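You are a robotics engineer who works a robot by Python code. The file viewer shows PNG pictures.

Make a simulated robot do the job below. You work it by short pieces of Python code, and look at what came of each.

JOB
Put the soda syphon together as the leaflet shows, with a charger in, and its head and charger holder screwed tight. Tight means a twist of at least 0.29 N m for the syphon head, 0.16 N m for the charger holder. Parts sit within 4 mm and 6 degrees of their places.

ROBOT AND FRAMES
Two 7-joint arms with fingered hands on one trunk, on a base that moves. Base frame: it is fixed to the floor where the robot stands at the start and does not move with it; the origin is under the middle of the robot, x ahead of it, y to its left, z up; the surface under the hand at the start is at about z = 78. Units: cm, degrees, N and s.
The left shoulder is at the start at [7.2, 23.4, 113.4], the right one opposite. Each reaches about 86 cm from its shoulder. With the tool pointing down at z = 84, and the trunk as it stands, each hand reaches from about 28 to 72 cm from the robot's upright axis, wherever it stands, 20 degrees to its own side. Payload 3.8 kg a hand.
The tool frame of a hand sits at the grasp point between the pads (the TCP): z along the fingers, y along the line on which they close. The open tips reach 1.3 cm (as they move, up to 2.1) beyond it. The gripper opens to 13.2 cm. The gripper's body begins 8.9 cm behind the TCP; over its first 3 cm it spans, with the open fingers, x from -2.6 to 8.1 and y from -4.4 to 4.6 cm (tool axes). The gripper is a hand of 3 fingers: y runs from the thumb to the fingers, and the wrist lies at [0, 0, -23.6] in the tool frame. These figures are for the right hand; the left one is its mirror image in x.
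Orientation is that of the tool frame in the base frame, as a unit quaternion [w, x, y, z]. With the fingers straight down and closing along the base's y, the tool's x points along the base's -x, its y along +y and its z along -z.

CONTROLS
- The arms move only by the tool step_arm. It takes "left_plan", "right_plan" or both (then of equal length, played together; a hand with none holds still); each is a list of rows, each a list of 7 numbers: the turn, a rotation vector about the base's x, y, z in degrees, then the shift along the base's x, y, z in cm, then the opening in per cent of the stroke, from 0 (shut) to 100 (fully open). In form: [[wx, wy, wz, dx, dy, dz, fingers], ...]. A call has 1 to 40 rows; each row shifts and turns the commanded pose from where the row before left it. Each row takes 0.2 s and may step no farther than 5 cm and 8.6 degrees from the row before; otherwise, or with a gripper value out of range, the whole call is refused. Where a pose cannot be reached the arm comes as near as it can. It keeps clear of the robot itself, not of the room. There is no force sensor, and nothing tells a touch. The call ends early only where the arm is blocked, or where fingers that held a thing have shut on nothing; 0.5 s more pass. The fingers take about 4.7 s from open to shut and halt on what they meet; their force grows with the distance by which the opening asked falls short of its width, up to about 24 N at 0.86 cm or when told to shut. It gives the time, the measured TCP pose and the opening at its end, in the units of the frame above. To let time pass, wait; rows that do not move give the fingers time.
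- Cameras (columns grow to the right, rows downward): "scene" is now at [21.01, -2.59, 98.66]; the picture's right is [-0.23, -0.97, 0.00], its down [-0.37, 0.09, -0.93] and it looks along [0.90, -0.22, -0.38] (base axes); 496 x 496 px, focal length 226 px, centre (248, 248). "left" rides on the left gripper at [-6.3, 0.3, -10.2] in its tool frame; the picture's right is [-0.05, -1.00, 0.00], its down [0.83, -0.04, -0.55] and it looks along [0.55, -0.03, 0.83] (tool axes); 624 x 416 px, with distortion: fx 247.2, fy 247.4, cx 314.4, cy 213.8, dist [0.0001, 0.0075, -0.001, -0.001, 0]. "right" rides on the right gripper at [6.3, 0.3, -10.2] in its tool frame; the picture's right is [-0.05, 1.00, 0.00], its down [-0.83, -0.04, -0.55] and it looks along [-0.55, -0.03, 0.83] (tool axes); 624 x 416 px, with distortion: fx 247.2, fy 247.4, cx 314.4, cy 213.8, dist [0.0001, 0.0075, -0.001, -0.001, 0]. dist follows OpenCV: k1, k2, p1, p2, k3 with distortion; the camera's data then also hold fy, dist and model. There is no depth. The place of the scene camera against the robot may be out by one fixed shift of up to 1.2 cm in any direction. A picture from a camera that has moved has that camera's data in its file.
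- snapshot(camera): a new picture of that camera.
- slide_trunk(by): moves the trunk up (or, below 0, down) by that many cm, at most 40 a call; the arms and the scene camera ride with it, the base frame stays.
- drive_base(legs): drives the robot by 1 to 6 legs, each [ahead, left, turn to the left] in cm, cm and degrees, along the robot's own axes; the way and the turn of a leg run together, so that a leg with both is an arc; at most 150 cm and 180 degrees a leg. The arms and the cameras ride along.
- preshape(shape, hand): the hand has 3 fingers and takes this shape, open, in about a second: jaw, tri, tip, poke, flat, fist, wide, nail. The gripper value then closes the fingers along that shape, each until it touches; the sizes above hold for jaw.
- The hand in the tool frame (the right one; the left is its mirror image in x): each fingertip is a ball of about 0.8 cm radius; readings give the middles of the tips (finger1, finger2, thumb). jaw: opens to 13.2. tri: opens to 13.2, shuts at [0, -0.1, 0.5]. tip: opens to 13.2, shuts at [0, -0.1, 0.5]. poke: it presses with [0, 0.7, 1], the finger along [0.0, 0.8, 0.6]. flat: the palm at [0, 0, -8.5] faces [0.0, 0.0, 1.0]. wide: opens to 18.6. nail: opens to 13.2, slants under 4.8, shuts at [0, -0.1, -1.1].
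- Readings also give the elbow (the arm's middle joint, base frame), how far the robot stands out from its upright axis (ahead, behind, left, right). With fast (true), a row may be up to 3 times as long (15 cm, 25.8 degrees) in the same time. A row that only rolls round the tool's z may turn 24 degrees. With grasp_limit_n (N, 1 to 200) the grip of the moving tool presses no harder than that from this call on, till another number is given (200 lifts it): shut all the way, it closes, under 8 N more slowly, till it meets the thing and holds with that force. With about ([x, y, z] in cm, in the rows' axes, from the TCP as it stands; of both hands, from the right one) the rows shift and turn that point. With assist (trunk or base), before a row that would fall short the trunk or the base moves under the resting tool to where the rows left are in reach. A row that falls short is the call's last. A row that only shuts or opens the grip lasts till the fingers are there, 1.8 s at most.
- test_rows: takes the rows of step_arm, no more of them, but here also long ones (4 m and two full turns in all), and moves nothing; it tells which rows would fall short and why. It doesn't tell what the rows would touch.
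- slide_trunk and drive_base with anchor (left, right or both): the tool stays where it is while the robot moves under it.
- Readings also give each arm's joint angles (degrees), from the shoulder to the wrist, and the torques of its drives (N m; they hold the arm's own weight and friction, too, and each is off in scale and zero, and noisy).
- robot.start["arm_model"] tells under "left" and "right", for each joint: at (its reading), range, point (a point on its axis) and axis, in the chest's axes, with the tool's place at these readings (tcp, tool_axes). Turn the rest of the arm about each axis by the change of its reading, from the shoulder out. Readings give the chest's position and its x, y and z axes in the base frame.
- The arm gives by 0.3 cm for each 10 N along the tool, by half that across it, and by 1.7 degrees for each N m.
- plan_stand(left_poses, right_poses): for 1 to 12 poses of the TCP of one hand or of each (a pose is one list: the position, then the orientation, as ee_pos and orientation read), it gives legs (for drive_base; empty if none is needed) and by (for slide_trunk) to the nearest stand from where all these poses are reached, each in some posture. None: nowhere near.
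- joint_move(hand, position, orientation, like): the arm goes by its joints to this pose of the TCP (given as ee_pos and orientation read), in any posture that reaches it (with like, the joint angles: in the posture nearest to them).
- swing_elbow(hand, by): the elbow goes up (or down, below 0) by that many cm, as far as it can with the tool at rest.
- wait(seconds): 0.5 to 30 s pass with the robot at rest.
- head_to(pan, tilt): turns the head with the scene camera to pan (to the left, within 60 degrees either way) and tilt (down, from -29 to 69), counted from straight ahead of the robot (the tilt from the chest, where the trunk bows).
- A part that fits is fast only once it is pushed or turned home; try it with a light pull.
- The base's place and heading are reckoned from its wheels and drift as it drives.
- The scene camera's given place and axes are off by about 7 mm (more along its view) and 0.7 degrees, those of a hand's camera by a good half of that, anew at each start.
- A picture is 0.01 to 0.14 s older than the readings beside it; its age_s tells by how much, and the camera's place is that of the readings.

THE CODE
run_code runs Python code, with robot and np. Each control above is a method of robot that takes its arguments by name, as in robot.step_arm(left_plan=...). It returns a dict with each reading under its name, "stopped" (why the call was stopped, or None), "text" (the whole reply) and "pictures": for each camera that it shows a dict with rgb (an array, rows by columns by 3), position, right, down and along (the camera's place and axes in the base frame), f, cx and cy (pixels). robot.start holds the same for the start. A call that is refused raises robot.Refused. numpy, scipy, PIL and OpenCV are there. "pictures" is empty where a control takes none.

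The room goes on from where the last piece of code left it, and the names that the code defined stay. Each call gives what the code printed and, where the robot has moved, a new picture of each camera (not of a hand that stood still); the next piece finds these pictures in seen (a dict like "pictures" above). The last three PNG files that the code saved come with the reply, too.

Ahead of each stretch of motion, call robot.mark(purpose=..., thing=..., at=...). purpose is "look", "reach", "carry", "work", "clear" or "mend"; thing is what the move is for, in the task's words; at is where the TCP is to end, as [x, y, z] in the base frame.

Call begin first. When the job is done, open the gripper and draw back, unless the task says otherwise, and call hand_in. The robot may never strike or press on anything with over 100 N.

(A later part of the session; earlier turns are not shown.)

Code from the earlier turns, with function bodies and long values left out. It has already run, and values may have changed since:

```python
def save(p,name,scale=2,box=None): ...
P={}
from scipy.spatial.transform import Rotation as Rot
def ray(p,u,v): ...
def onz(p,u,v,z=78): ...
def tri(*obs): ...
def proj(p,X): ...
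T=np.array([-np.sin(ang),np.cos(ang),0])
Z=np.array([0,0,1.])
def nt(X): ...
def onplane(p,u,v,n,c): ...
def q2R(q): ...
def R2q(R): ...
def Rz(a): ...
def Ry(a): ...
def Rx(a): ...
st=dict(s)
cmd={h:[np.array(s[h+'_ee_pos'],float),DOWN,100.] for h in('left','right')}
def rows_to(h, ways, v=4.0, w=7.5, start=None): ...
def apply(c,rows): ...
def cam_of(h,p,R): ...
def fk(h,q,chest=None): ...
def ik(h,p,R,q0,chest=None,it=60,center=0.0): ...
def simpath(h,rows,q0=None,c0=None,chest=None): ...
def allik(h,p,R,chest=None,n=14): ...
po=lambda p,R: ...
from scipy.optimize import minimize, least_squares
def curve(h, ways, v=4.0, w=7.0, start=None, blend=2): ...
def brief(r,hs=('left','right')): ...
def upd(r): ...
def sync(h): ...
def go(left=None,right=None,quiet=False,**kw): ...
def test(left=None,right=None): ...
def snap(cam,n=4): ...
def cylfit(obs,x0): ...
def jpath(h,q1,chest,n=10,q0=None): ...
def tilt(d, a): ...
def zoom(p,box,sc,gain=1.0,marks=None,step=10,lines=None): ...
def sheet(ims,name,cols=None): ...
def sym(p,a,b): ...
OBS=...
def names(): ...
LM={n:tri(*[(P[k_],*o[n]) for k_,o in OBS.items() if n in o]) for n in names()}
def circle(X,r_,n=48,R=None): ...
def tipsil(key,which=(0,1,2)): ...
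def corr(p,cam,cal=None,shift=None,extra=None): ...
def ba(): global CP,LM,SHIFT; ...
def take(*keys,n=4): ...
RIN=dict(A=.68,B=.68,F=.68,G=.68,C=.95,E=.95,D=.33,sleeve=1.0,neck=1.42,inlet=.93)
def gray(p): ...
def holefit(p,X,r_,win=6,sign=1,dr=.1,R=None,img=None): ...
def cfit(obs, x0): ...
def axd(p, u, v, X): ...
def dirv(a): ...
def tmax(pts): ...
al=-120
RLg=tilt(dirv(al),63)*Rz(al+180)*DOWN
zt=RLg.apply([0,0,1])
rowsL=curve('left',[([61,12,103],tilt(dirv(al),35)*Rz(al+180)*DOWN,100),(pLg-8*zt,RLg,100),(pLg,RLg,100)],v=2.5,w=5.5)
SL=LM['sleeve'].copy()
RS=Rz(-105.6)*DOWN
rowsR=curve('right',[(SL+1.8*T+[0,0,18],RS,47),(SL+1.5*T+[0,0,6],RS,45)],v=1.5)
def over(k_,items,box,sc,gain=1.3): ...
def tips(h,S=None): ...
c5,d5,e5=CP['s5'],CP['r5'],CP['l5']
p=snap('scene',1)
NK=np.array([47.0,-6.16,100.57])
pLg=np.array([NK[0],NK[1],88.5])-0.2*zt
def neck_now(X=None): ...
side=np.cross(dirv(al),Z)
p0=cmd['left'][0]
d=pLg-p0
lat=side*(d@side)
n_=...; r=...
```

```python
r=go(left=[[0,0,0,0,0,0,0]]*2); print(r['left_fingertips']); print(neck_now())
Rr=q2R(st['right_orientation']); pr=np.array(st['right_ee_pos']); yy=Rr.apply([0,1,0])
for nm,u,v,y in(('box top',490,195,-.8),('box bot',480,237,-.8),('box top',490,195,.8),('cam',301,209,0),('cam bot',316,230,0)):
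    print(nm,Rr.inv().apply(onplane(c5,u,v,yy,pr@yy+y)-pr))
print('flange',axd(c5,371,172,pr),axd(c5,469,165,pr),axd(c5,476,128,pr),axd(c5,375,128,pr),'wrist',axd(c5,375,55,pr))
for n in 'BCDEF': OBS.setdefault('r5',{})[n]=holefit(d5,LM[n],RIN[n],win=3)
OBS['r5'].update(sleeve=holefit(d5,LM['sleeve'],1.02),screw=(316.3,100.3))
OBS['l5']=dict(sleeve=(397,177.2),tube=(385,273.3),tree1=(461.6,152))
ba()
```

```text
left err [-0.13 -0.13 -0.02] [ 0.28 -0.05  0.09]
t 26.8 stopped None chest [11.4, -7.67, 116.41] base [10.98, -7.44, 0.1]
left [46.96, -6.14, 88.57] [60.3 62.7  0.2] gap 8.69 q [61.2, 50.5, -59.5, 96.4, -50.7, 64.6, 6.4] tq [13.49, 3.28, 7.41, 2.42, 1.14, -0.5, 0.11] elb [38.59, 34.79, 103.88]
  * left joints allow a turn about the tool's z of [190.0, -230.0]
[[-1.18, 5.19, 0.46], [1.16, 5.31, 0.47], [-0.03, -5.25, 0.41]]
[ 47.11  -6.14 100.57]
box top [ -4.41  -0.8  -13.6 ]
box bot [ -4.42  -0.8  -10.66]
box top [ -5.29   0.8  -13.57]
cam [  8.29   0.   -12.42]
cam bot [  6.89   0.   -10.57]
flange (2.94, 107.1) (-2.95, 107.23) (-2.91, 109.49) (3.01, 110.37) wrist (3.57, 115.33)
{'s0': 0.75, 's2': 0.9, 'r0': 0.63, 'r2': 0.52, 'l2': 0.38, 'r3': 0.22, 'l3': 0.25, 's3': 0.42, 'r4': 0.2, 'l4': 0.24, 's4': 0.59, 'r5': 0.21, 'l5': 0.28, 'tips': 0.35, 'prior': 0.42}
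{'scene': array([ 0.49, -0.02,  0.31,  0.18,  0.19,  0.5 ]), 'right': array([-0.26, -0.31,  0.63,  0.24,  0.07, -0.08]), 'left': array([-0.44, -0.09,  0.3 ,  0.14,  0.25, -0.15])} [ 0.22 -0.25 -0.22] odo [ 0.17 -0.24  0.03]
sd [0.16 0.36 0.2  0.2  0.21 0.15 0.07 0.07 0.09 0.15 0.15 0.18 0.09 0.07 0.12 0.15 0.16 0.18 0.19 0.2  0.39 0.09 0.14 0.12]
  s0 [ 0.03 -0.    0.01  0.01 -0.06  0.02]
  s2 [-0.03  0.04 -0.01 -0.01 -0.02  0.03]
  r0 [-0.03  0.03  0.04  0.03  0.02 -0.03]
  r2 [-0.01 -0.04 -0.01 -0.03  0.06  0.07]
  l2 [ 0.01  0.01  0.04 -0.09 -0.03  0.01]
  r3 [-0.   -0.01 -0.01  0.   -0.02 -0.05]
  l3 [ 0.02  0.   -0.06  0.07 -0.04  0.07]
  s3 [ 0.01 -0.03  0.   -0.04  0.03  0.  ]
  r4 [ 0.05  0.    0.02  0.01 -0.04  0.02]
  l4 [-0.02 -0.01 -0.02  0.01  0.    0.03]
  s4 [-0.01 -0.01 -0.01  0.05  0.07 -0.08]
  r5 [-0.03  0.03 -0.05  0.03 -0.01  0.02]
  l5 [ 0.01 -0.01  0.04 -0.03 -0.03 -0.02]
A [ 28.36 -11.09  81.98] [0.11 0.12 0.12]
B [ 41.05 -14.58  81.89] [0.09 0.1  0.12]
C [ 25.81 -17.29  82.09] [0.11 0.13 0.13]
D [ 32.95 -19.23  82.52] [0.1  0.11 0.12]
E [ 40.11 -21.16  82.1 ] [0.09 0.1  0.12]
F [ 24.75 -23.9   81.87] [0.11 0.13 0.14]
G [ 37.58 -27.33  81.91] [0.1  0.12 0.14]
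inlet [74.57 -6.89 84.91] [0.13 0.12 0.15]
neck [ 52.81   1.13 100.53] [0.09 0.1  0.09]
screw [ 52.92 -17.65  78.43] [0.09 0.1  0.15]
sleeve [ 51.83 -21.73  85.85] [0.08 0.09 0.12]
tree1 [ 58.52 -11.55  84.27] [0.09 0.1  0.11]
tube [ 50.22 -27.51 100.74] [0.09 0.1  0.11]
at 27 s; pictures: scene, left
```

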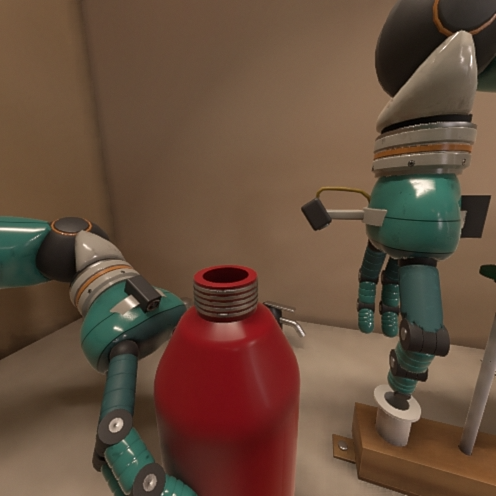

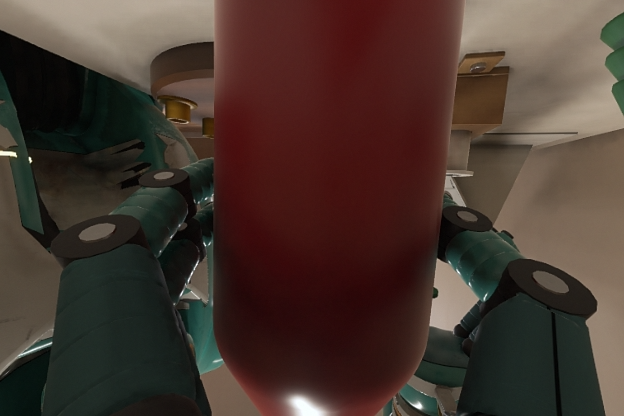

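```python
SL=LM['sleeve'].copy(); RSt=tilt(-T,7)*RS
pS=np.array([SL[0],SL[1],84.15])-0.47*RSt.apply([0,0,1])
dB=np.array([2.87,3.64,0]); p0=cmd['left'][0]
rowsL=curve('left',[(p0+[0,0,.7],None,0),(p0+dB+[0,0,.7],None,0),(p0+dB-[0,0,.03],None,0)],v=0.55,blend=1)
rowsR=curve('right',[(pS+[0,0,3.5]+0.6*T,RSt,43),(pS,RSt,38)],v=0.7)
t_=test(left=rowsL,right=rowsR); print(t_)
robot.mark(purpose="mend",thing="syphon bottle (left hand; the right reaches for the sleeve)",at=[*map(float,p0+dB)])
r=go(left=rowsL,right=rowsR); NK=np.array([49.95,-2.5,100.53])
take('r6','s6'); print(neck_now(),r['left_fingertips'])
over('s6',[tips('right'),circle(SL,1.93,16),circle(NK,1.95,16),circle([*NK[:2],92.5],4.87,24),circle([*NK[:2],83],4.87,24)],(0,100,496,496),3).save('a.png')
over('r6',[tips('right'),circle(SL,1.93,16)],(180,100,460,320),4).save('b.png')
print(onz(CP['r6'],*holefit(CP['r6'],SL,1.02),SL[2]))
```

```text
every row is in reach
left fingertips at the last pose, as now bent (base frame): [[45.4, 0.2, 87.2], [44.8, -0.7, 89.4], [54.3, -5.4, 88.3]]
right fingertips at the last pose, as now bent (base frame): [[55.7, -21.5, 83.9], [55.0, -23.8, 84.2], [47.9, -20.6, 84.2]]
left err [-0.02 -0.11 -0.09] [ 0.27 -0.1   0.31]
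right err [-0.06  0.14 -0.08] [ 0.29 -0.01  0.05]
t 29.8 stopped None chest [11.64, -7.64, 116.47] base [10.98, -7.43, 0.1]
left [49.94, -2.48, 88.47] [60.4 62.7  0.1] gap 8.68 q [61.5, 52.1, -57.4, 89.7, -47.8, 71.1, 1.4] tq [14.82, 3.12, 9.25, 3.43, 2.49, -0.04, 0.11] elb [38.49, 35.32, 104.58]
right [51.79, -21.53, 84.54] [-105.5   -6.7   -0.1] gap 5.03 q [84.2, 51.1, -77.2, 111.3, -99.6, 87.7, -86.1] tq [14.99, 4.18, 5.69, 0.99, -0.09, 0.01, 0.02] elb [43.81, -47.38, 113.05]
  * left joints allow a turn about the tool's z of [180.0, -230.0]
  * right joints allow a turn about the tool's z of [260.0, -80.0]
[ 50.11  -2.5  100.53] [[-1.18, 5.19, 0.46], [1.27, 5.23, 0.52], [0.04, -5.43, 0.33]]
[ 51.67 -21.8   85.85]
at 30 s; pictures: scene, right, left, a.png, b.png
```

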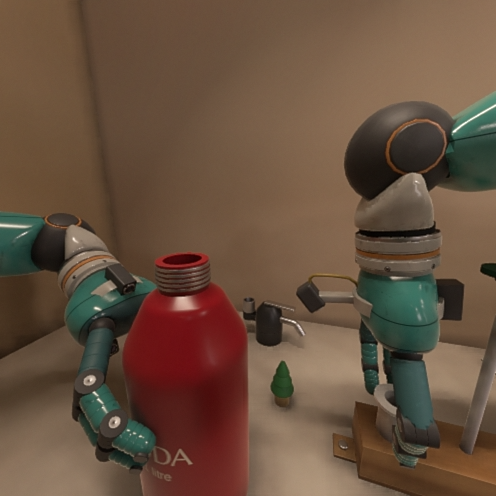

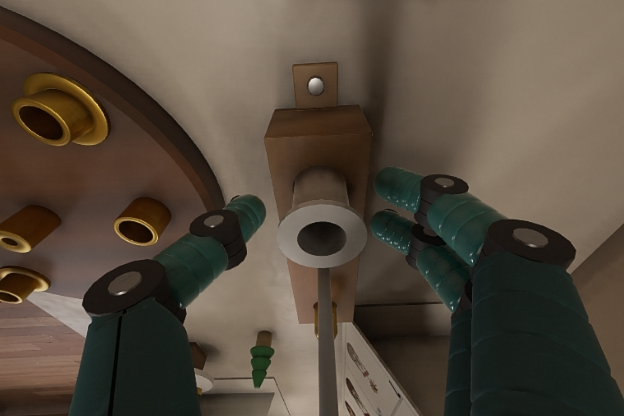

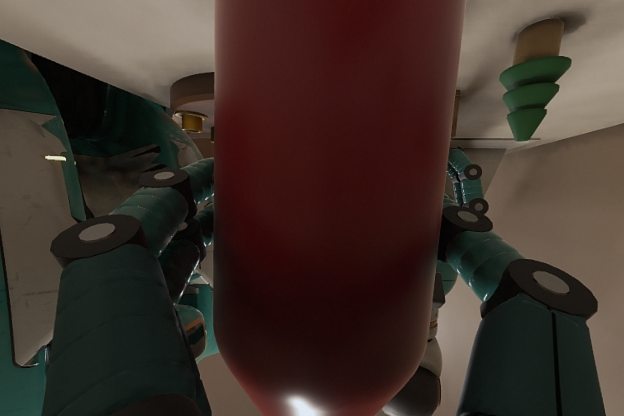

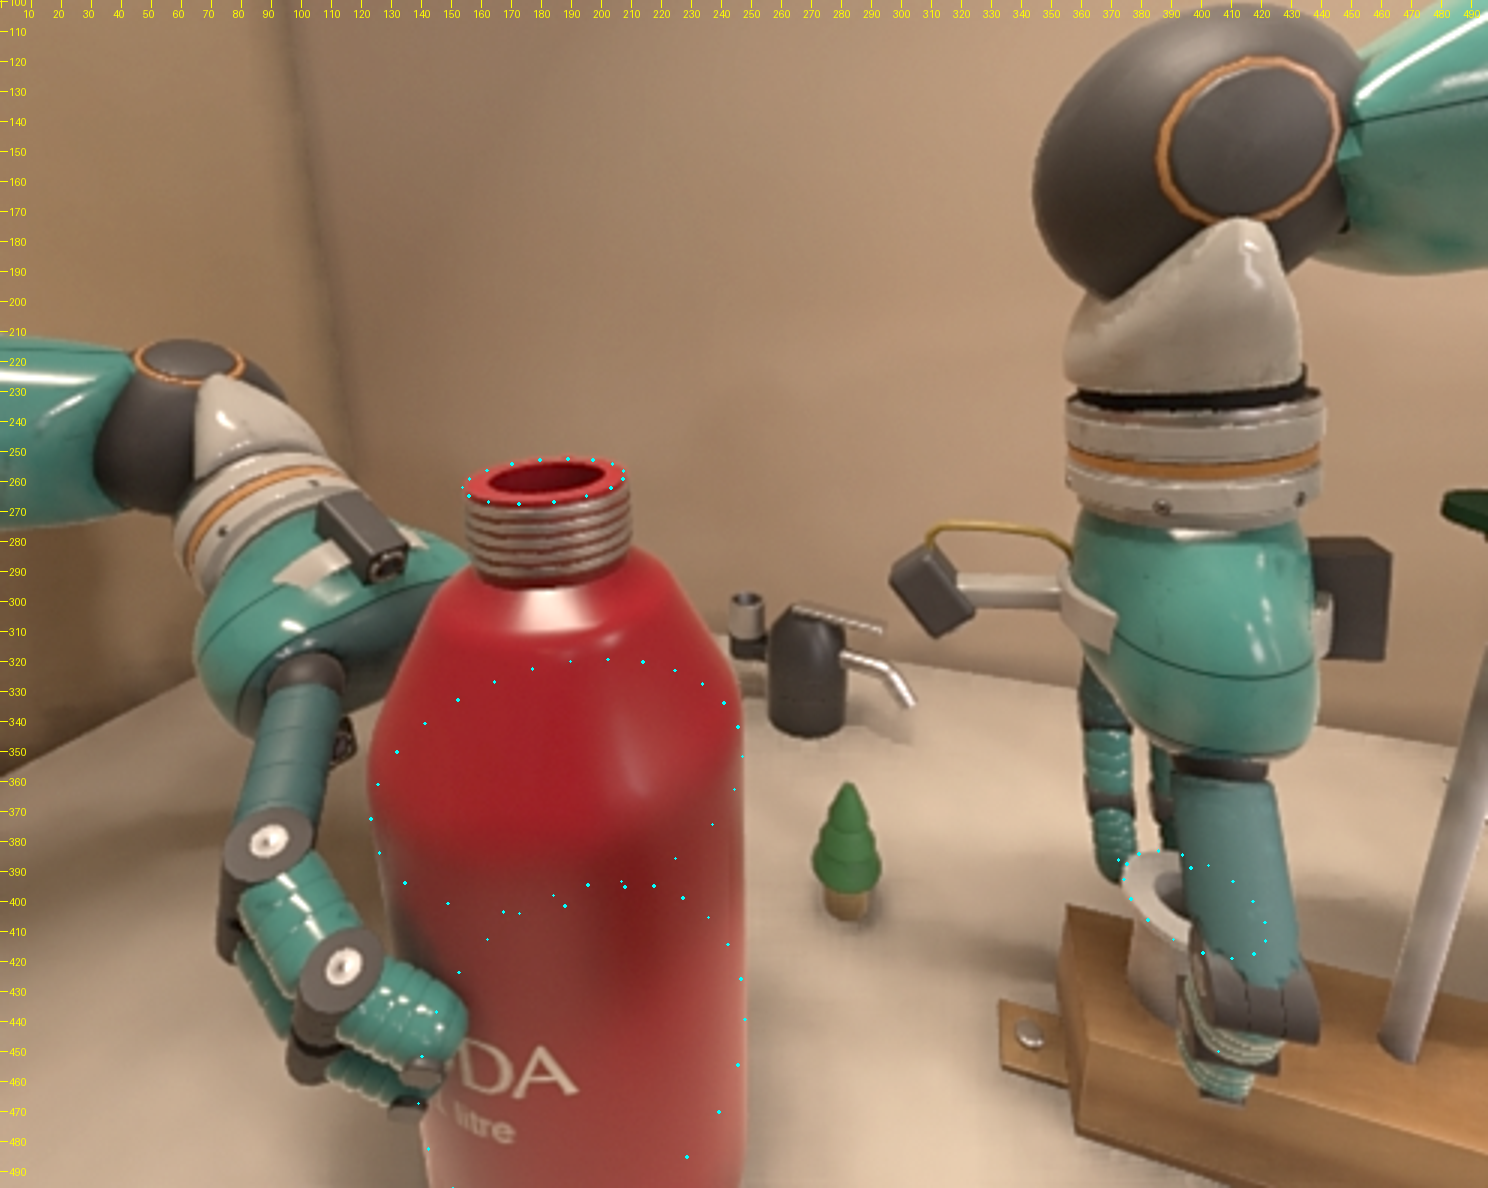

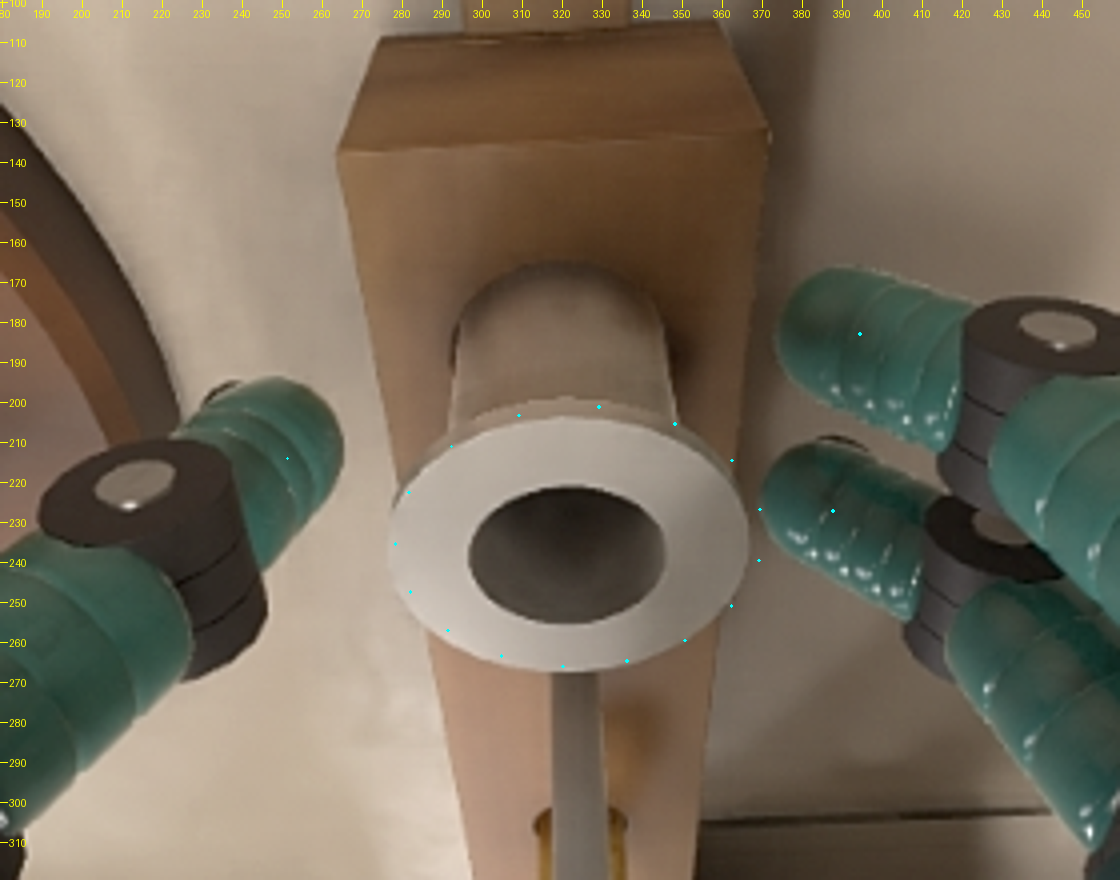

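```python
robot.mark(purpose="reach",thing="sleeve",at=[*map(float,pS)])
r=go(right=[[0,0,0,0,0,0,0]],grasp_limit_n=15); print(r['right_fingertips'])
if 1.5<r['right_finger_gap']<3.2:
    robot.mark(purpose="carry",thing="sleeve",at=[*map(float,pS+[0,0,6])])
    r=go(right=curve('right',[(pS+[0,0,6],None,0)],v=0.8,blend=1)); print(r['right_fingertips'])
take('r7','s7')
zoom(P['s7'],(320,250,496,460),6,1.3).save('a.png'); zoom(P['r7'],(220,100,420,300),6,1.3).save('b.png')
```

```text
right err [-0.07  0.15 -0.06] [ 0.29 -0.01  0.05]
t 31.9 stopped None chest [11.63, -7.64, 116.47] base [10.98, -7.43, 0.1]
right [51.78, -21.52, 84.56] [-105.5   -6.7   -0.1] gap 1.86 q [84.3, 51.1, -77.2, 111.3, -99.6, 87.7, -86.0] tq [15.14, 4.44, 6.08, 0.8, -0.15, 0.05, 0.05] elb [43.81, -47.38, 113.05]
  * right joints allow a turn about the tool's z of [260.0, -80.0]
[[1.23, 1.59, 0.5], [-1.18, 1.9, 0.52], [-0.02, -1.77, 0.45]]
right err [-0.19  0.02 -0.16] [-0.12 -0.03  0.22]
t 34.0 stopped None chest [11.64, -7.64, 116.47] base [10.98, -7.44, 0.1]
right [51.66, -21.65, 90.46] [-105.4   -7.1    0.1] gap 1.84 q [89.4, 53.7, -73.2, 113.7, -92.7, 92.9, -85.5] tq [15.39, 4.62, 5.97, 0.01, 0.06, 0.12, 0.01] elb [44.03, -47.1, 116.72]
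  * right joints allow a turn about the tool's z of [260.0, -80.0]
[[1.23, 1.59, 0.5], [-1.22, 2.01, 0.6], [-0.04, -1.71, 0.41]]
at 34 s; pictures: scene, right, a.png, b.png
```

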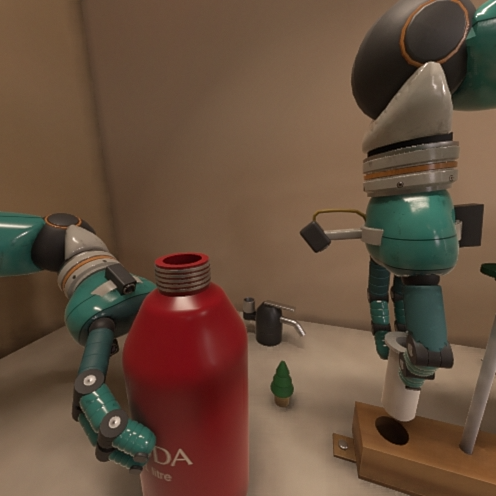

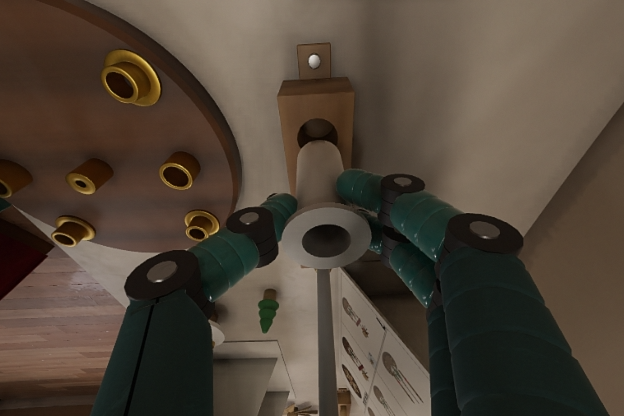

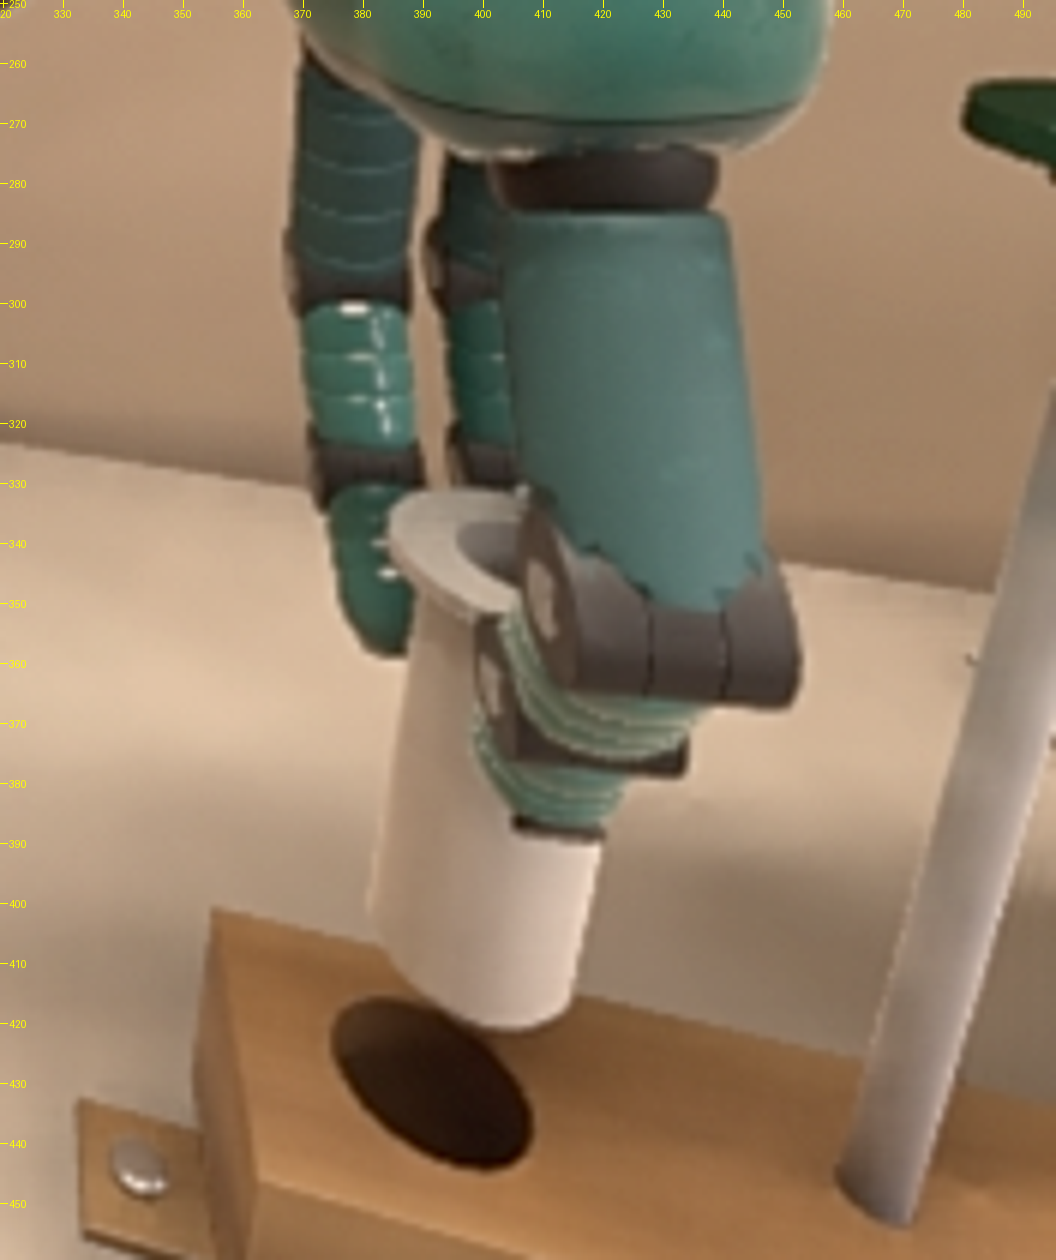

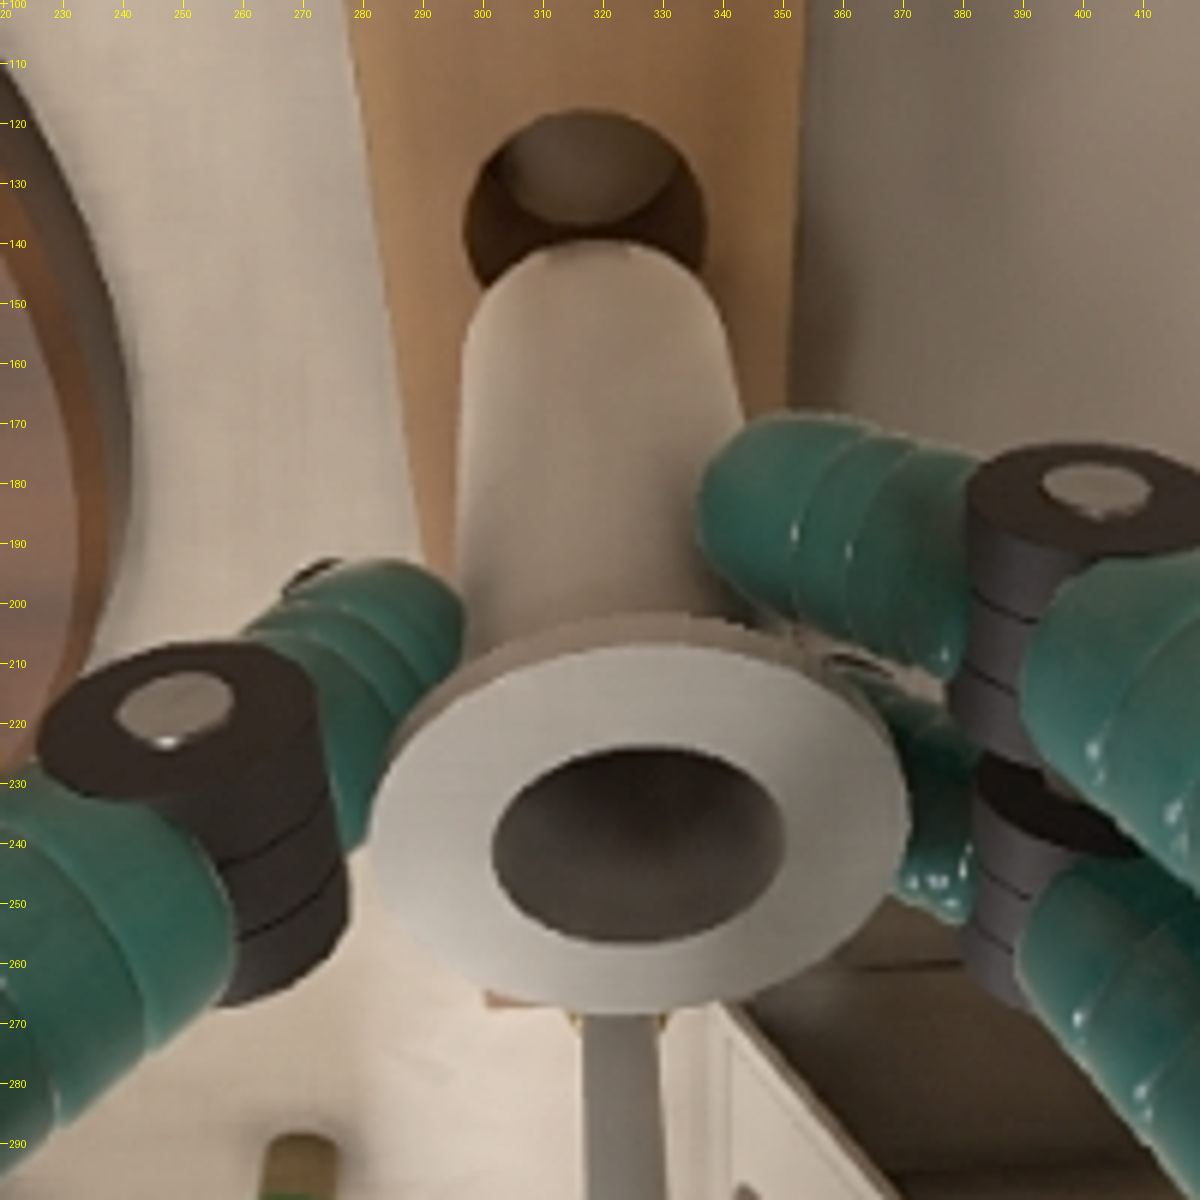

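```python
def px(box,sc,pts): return [(box[0]+x/sc-.5,box[1]+y/sc-.5) for x,y in pts]
def axisof(x): a=np.array([x[3],x[4],1.]); return a/np.linalg.norm(a)
def revfit(items,X0,ex0=(),pri=None,show=True):
    # items: (cam,kind,depth,radius,pts); depth/radius may be functions of the extra unknowns. x=top centre, lean, extras
    rays=[[ray(c,u,v) for u,v in pts] for c,_,_,_,pts in items]
    def f(x,det=False):
        a=axisof(x); e=x[5:]; out=[]
        for (c,kind,dp,rd,pts),rs in zip(items,rays):
            dp=dp(e) if callable(dp) else dp; rd=rd(e) if callable(rd) else rd; C=x[:3]-a*dp; o_=[]
            for o,d in rs:
                if kind=='sil': n=np.cross(a,d); n/=np.linalg.norm(n); o_.append(abs((o-C)@n)-rd)
                else:
                    Y=o+d*((C-o)@a)/(d@a)-C; u=Y/np.linalg.norm(Y); n=np.cross(np.cross(a,u),d); n/=np.linalg.norm(n); o_.append((np.linalg.norm(Y)-rd)*abs(n@u))
            out.append(np.array(o_))
        if pri: out.append(np.array(pri(x)))
        return out if det else np.concatenate(out)
    r_=least_squares(f,np.r_[X0,0,0,ex0] if len(X0)==3 else np.r_[X0,ex0]); x=r_.x
    if show: print('top',x[:3],'lean deg',np.degrees(x[3:5]),'extra',x[5:]); print('  res',[o.round(2).tolist() for o in f(x,True)])
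    return x
bS,bR=(320,250),(220,100); c7,d7=CP['s7'],CP['r7']
it=[(d7,'cir',0,lambda e:e[2],px(bR,6,[(368,850),(640,644),(909,815),(640,1013),(440,712),(850,715),(430,950),(850,935)])),
(d7,'cir',0,lambda e:e[3],px(bR,6,[(492,850),(645,746),(787,838),(635,944)])),
(d7,'sil',0,lambda e:e[1],px(bR,6,[(461,400),(456,560),(737,380),(743,410)])),
(d7,'cir',lambda e:e[0],lambda e:e[1],px(bR,6,[(595,240),(510,270),(680,265)])),
(c7,'sil',0,lambda e:e[1],px(bS,6,[(404,690),(372,880),(601,860),(579,980)])),
(c7,'cir',lambda e:e[0],lambda e:e[1],px(bS,6,[(510,1029),(555,1019),(400,965),(450,1010)])),
(c7,'cir',0,lambda e:e[2],px(bS,6,[(389,525),(410,497),(470,490),(440,583)]))]
x=revfit(it,[51.8,-21.7,91.8],(7,1.39,1.9,1.02))
```

```text
top [ 51.86 -21.94  92.12] lean deg [ 1.   -0.75] extra [7.07 1.39 1.9  1.04]
  res [[0.01, -0.02, 0.02, 0.01, -0.01, -0.05, -0.02, 0.02], [-0.0, -0.03, 0.02, 0.01], [0.03, -0.0, 0.02, 0.01], [-0.03, -0.02, -0.02], [0.01, 0.02, -0.03, 0.01], [0.02, -0.04, -0.02, 0.06], [0.07, -0.01, -0.05, 0.02]]
at 34 s; pictures: none, as the robot has not moved
```

```python
def align(h,x,top,yaw=0):
    # commanded pose that makes the held part upright with its top centre at `top`
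    a=axisof(x); Q=Rz(yaw)*Rot.from_rotvec(np.cross(a,Z)); p,R,_=cmd[h]
    return np.array(top)+Q.apply(p-x[:3]),Q*R
pT,RT=align('right',x,[50.05,-2.5,108.4])
p0=cmd['right'][0]
rowsR=curve('right',[([p0[0],p0[1]+3,101],None,0),([51,-13,pT[2]+.8],RT,0),(pT+[0,0,.5],RT,0),(pT,RT,0)],v=2.6)
n=len(rowsR); rowsL=[[0,0,0,0,0,-.12/n,0]]*n
t_=test(left=rowsL,right=rowsR); print(t_)
if t_.startswith('every'):
    robot.mark(purpose="carry",thing="sleeve",at=[*map(float,pT)])
    r=go(left=rowsL,right=rowsR)
    take('r8','s8')
    zoom(P['s8'],(120,130,260,310),7,1.3).save('a.png'); zoom(P['r8'],(240,100,400,280),7,1.3).save('b.png')
```

```text
every row is in reach
left fingertips at the last pose, as now bent (base frame): [[45.4, 0.2, 87.1], [44.9, -0.7, 89.2], [54.4, -5.4, 88.2]]
right fingertips at the last pose, as now bent (base frame): [[51.8, -1.5, 106.2], [51.5, -3.9, 106.5], [48.3, -1.8, 106.4]]
left err [-0.04 -0.08 -0.  ] [0.23 0.04 0.06]
right err [-0.28  0.01 -0.03] [ 0.05 -0.19  0.04]
t 37.3 stopped None chest [11.61, -7.67, 116.47] base [10.98, -7.44, 0.1]
left [49.92, -2.45, 88.44] [60.4 62.8  0.3] gap 8.63 q [62.0, 52.4, -58.4, 89.6, -47.1, 70.8, 0.9] tq [11.98, 4.98, 6.48, 2.86, 0.82, 0.27, 0.04] elb [38.59, 35.55, 104.67]
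right [49.79, -2.24, 106.87] [-105.7   -7.3    1.3] gap 1.75 q [119.2, 26.8, -73.0, 88.7, -72.1, 100.1, -76.0] tq [16.07, 4.23, 5.95, -1.67, -0.02, -0.03, 0.03] elb [46.38, -28.6, 127.91]
  * left joints allow a turn about the tool's z of [180.0, -230.0]
  * right joints allow a turn about the tool's z of [300.0, -100.0]
at 37 s; pictures: scene, right, a.png, b.png
```

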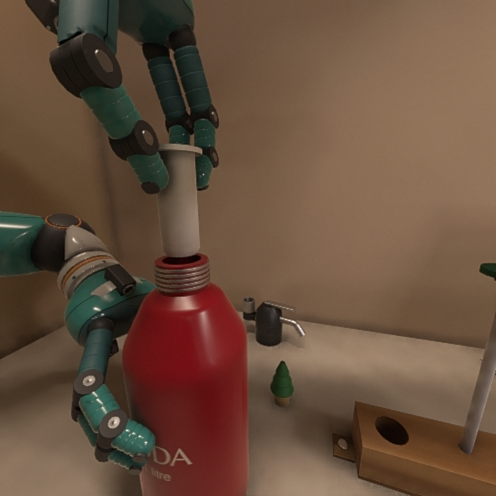

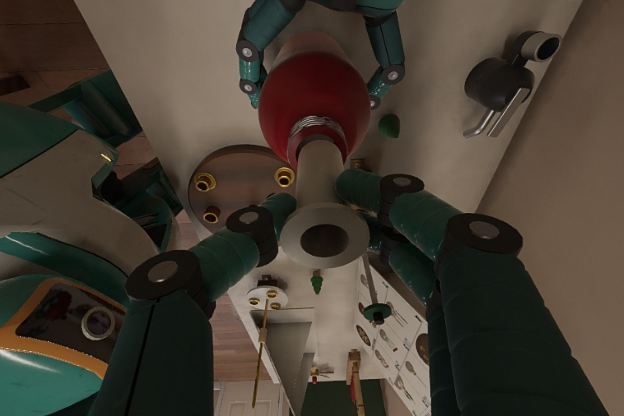

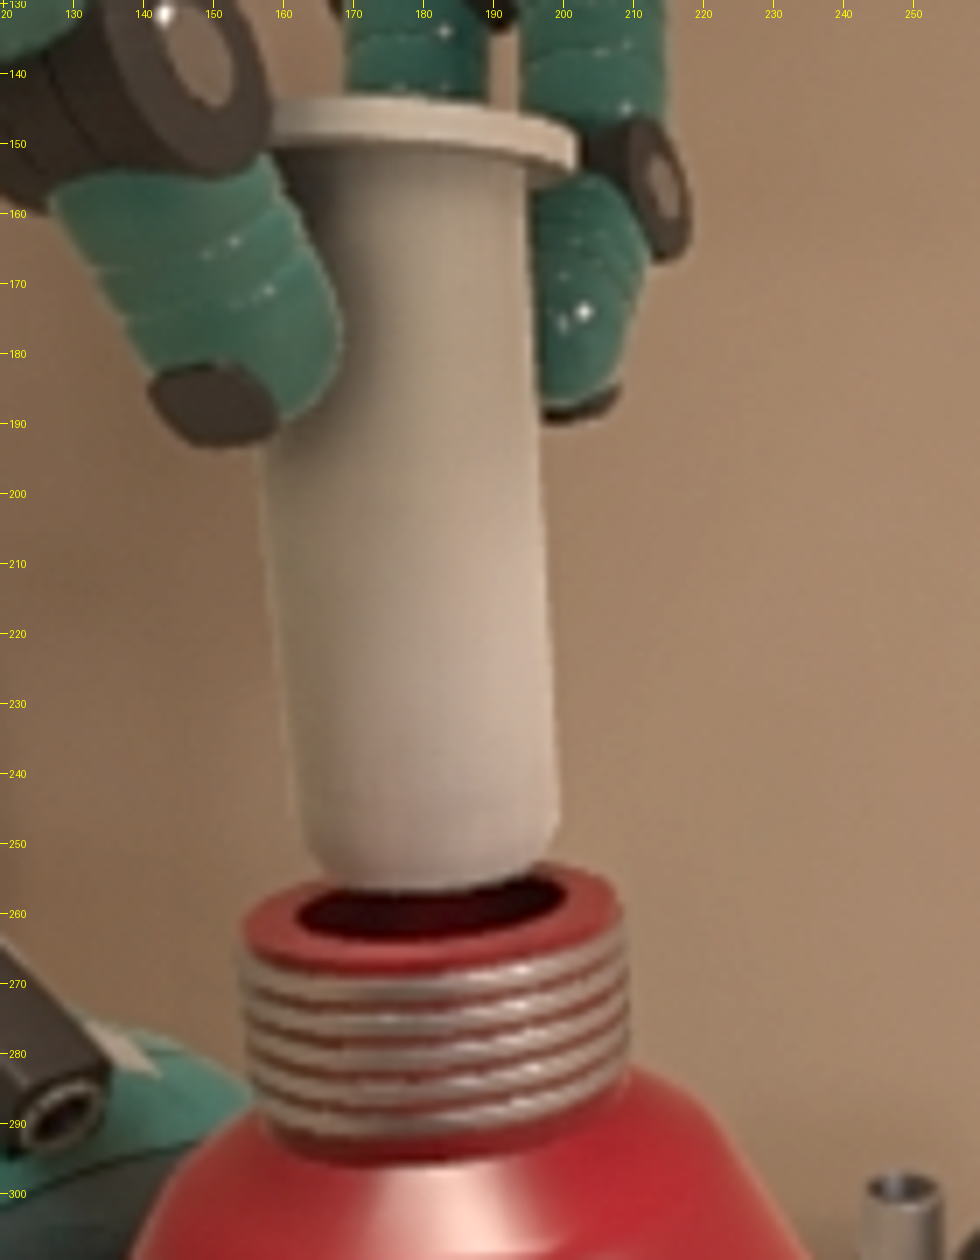

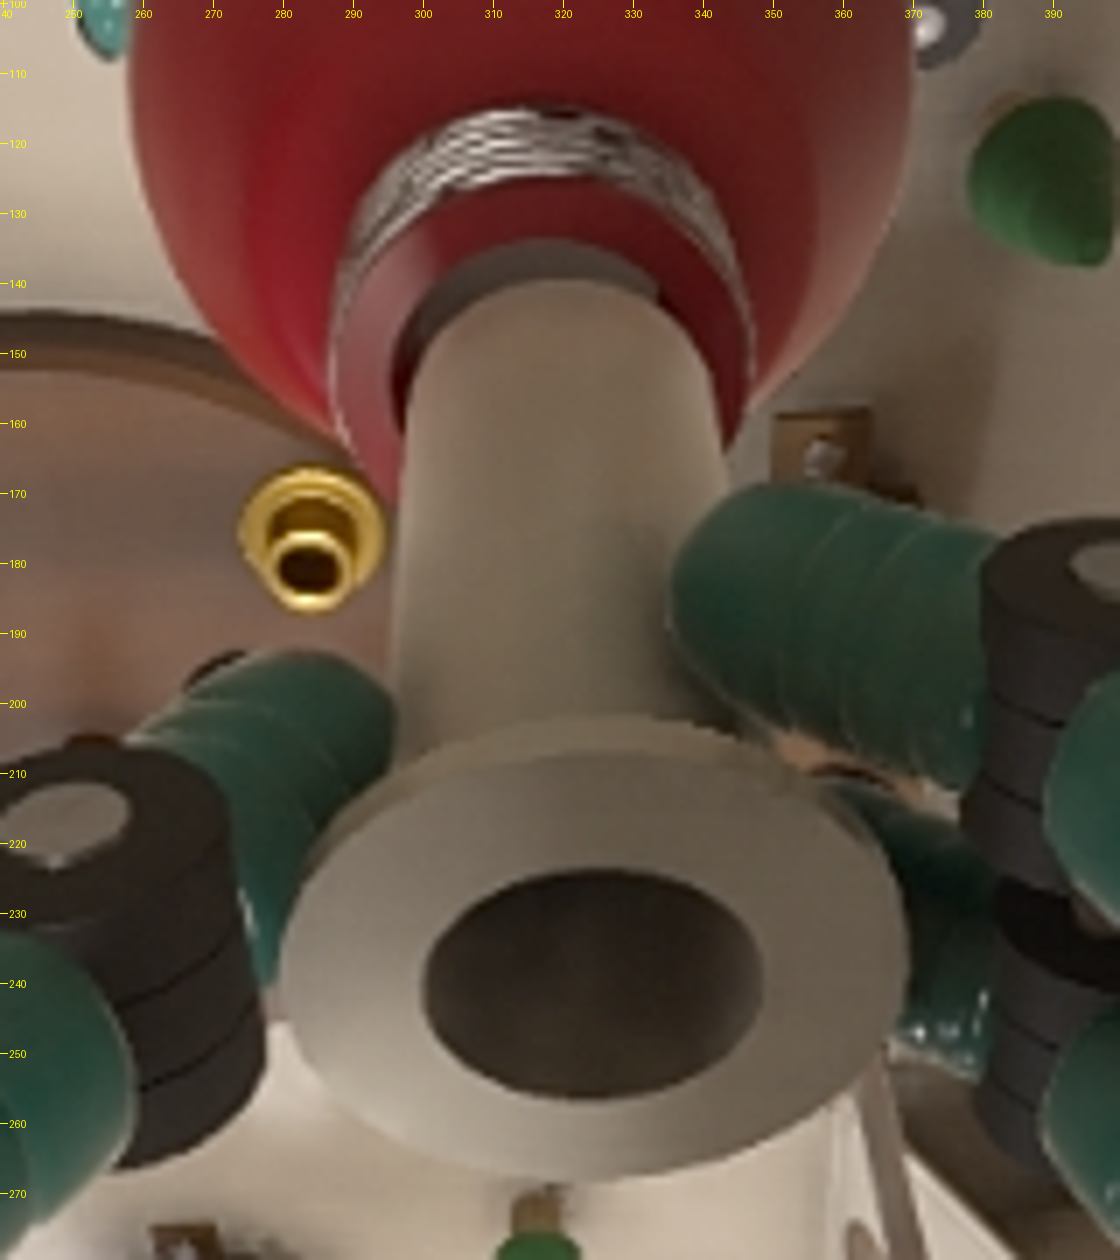

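```python
bS,bR=(120,130),(240,100); c8,d8=CP['s8'],CP['r8']
it=[(d8,'cir',0,1.9,px(bR,7,[(278,990),(595,751),(909,965),(590,1180)])),
(d8,'cir',0,1.04,px(bR,7,[(422,990),(600,868),(764,975),(590,1101)])),
(d8,'sil',0,1.39,px(bR,7,[(402,470),(393,660),(720,420),(728,480)])),
(c8,'sil',0,1.39,px(bS,7,[(262,470),(295,810),(526,190),(560,800)])),
(c8,'cir',0,1.9,px(bS,7,[(400,98),(300,97),(520,113)]))]
x=revfit(it,[50,-2.5,108.4])
it=[(d8,'cir',0,lambda e:e[0],px(bR,7,[(391,385),(545,237),(440,277),(645,272)])),
(d8,'cir',0,lambda e:e[1],px(bR,7,[(335,385),(545,176),(749,375),(395,240),(690,235)])),
(c8,'cir',0,lambda e:e[0],px(bS,7,[(296,917),(568,894),(400,941),(490,931)])),
(c8,'cir',0,lambda e:e[1],px(bS,7,[(243,925),(622,897)]))]
xn=revfit(it,[50,-2.5,100.5],(1.42,1.95),pri=lambda x:x[3:5]*100)
print('sleeve end',x[:3]-7*axisof(x))
print('bottle lean',axd(c8,122.5,365,xn),axd(c8,141,485,xn),axd(c8,247,350,xn),axd(c8,248.3,480,xn))
```

```text
top [ 49.84  -2.59 108.27] lean deg [-1.12 -0.1 ] extra []
  res [[0.04, 0.02, 0.03, 0.01], [0.02, 0.01, 0.01, 0.01], [0.04, -0.01, 0.02, -0.0], [-0.07, -0.03, -0.01, -0.05], [0.0, -0.01, 0.0]]
top [ 49.86  -2.53 100.57] lean deg [0. 0.] extra [1.44 1.97]
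  res [[0.03, 0.04, 0.04, 0.01], [0.02, 0.05, -0.04, 0.03, -0.01], [-0.06, -0.0, -0.07, -0.06], [-0.09, 0.04], [0.0, 0.0]]
sleeve end [ 49.98  -2.57 101.28]
bottle lean (4.78, 93.51) (4.87, 81.77) (-4.87, 92.57) (-4.87, 77.58)
at 37 s; pictures: none, as the robot has not moved
```

```python
def wrench(h,S0,S1=None):
    S1=S1 or st; t,Rt,pts,axs=fk(h,S1[h+'_joint angles']); J=np.cross(axs,t-pts)/100
    d=np.array(S1[h+'_joint torques'])-np.array(S0[h+'_joint torques']); W=1/np.array([1,1,.7,.7,.12,.12,.1])
    return -np.linalg.lstsq(J*W[:,None],d*W,rcond=None)[0]
NK=np.array([49.87,-2.53,100.56])
pT,RT=align('right',x,[NK[0],NK[1],107.9]); S0=dict(st)
robot.mark(purpose="carry",thing="sleeve",at=[*map(float,pT-[0,0,4])])
r=go(right=rows_to('right',[(pT,RT,0),(pT-[0,0,1.5],RT,0)],v=0.4)); F=wrench('right',S0); print(F)
if abs(F[2])<10 and not r['stopped']:
    r=go(right=rows_to('right',[(pT-[0,0,4.0],RT,0)],v=0.5)); print(wrench('right',S0))
take('r9','s9',n=2)
zoom(P['s9'],(120,150,260,330),5,1.3).save('a.png')
```

```text
right err [-0.35  0.05 -0.04] [ 0.08 -0.07 -0.04]
t 38.8 stopped None chest [11.61, -7.67, 116.47] base [10.98, -7.43, 0.1]
right [49.72, -2.14, 104.98] [-105.7   -7.8    0.2] gap 1.75 q [117.4, 26.2, -73.9, 89.0, -72.9, 98.9, -76.0] tq [15.78, 5.46, 5.81, -0.9, -0.04, -0.06, 0.08] elb [47.13, -28.66, 126.49]
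  * right joints allow a turn about the tool's z of [300.0, -90.0]
[-0.07  0.04  0.45]
right err [-0.08  0.04 -0.09] [ 0.08 -0.07 -0.04]
t 40.2 stopped None chest [11.61, -7.68, 116.47] base [10.98, -7.44, 0.1]
right [49.99, -2.15, 102.43] [-105.7   -7.8    0.2] gap 1.78 q [115.1, 25.7, -75.3, 90.2, -75.1, 96.9, -75.4] tq [16.21, 5.24, 6.04, -0.85, -0.07, 0.02, 0.05] elb [47.19, -28.12, 125.65]
  * right joints allow a turn about the tool's z of [300.0, -90.0]
[-0.17  0.23 -0.41]
at 40 s; pictures: scene, right, a.png
```

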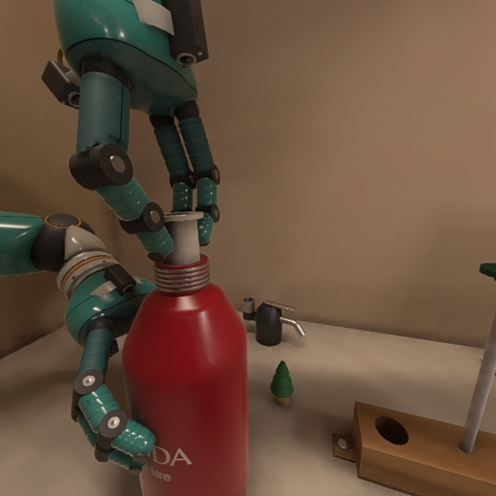

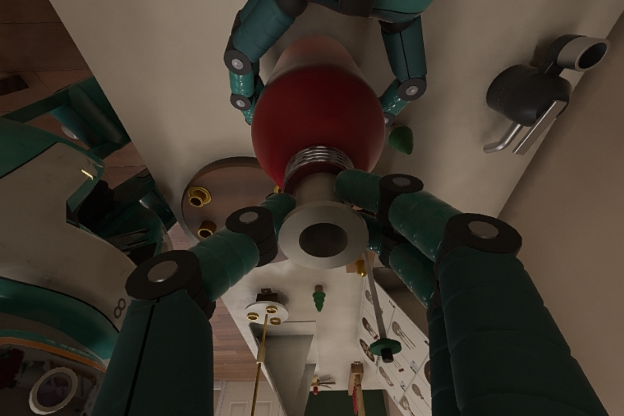

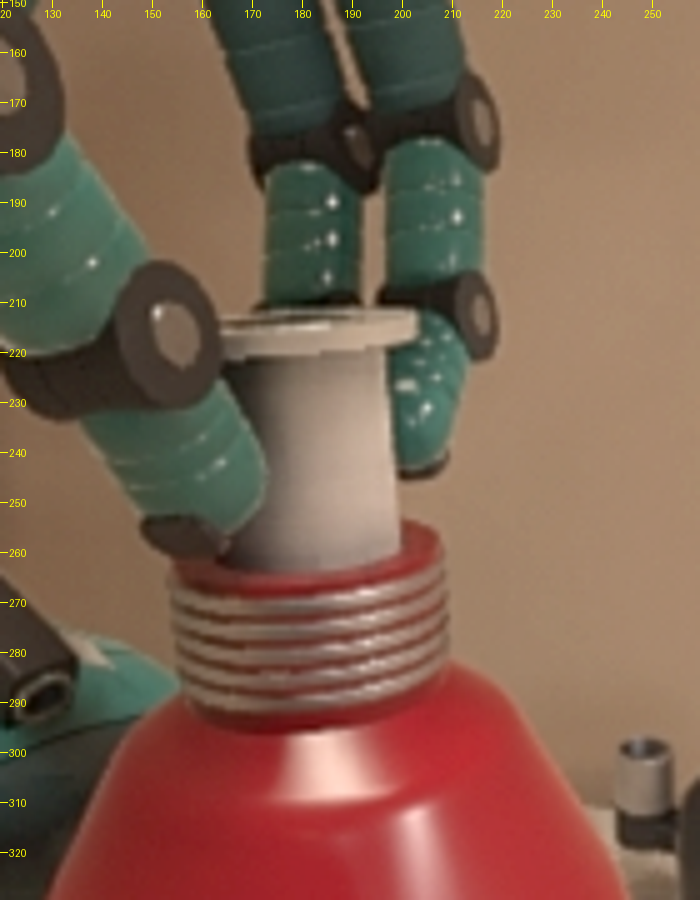

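```python
p0=cmd['right'][0]
r=go(right=rows_to('right',[(p0-[0,0,.4],None,0)]),quiet=True)
robot.mark(purpose="clear",thing="sleeve",at=[*map(float,p0-[0,0,.4])])
r=go(right=[[0,0,0,0,0,0,42]])
take('r10','s10')
sheet([over('s10',[circle(NK+[0,0,.3],1.9,16)],(120,200,260,330),6),zoom(P['r10'],(250,120,390,250),6,1.3)],'a.png')
```

```text
right err [-0.16  0.03  0.03] [ 0.08 -0.07 -0.04]
t 42.1 stopped None chest [11.61, -7.67, 116.47] base [10.98, -7.44, 0.1]
right [49.91, -2.16, 102.15] [-105.7   -7.8    0.2] gap 5.53 q [114.8, 25.7, -75.5, 90.4, -75.4, 96.6, -75.4] tq [16.34, 4.91, 6.01, -0.96, 0.04, 0.03, 0.04] elb [47.06, -28.83, 125.27]
  * right joints allow a turn about the tool's z of [300.0, -90.0]
at 42 s; pictures: scene, right, a.png
```

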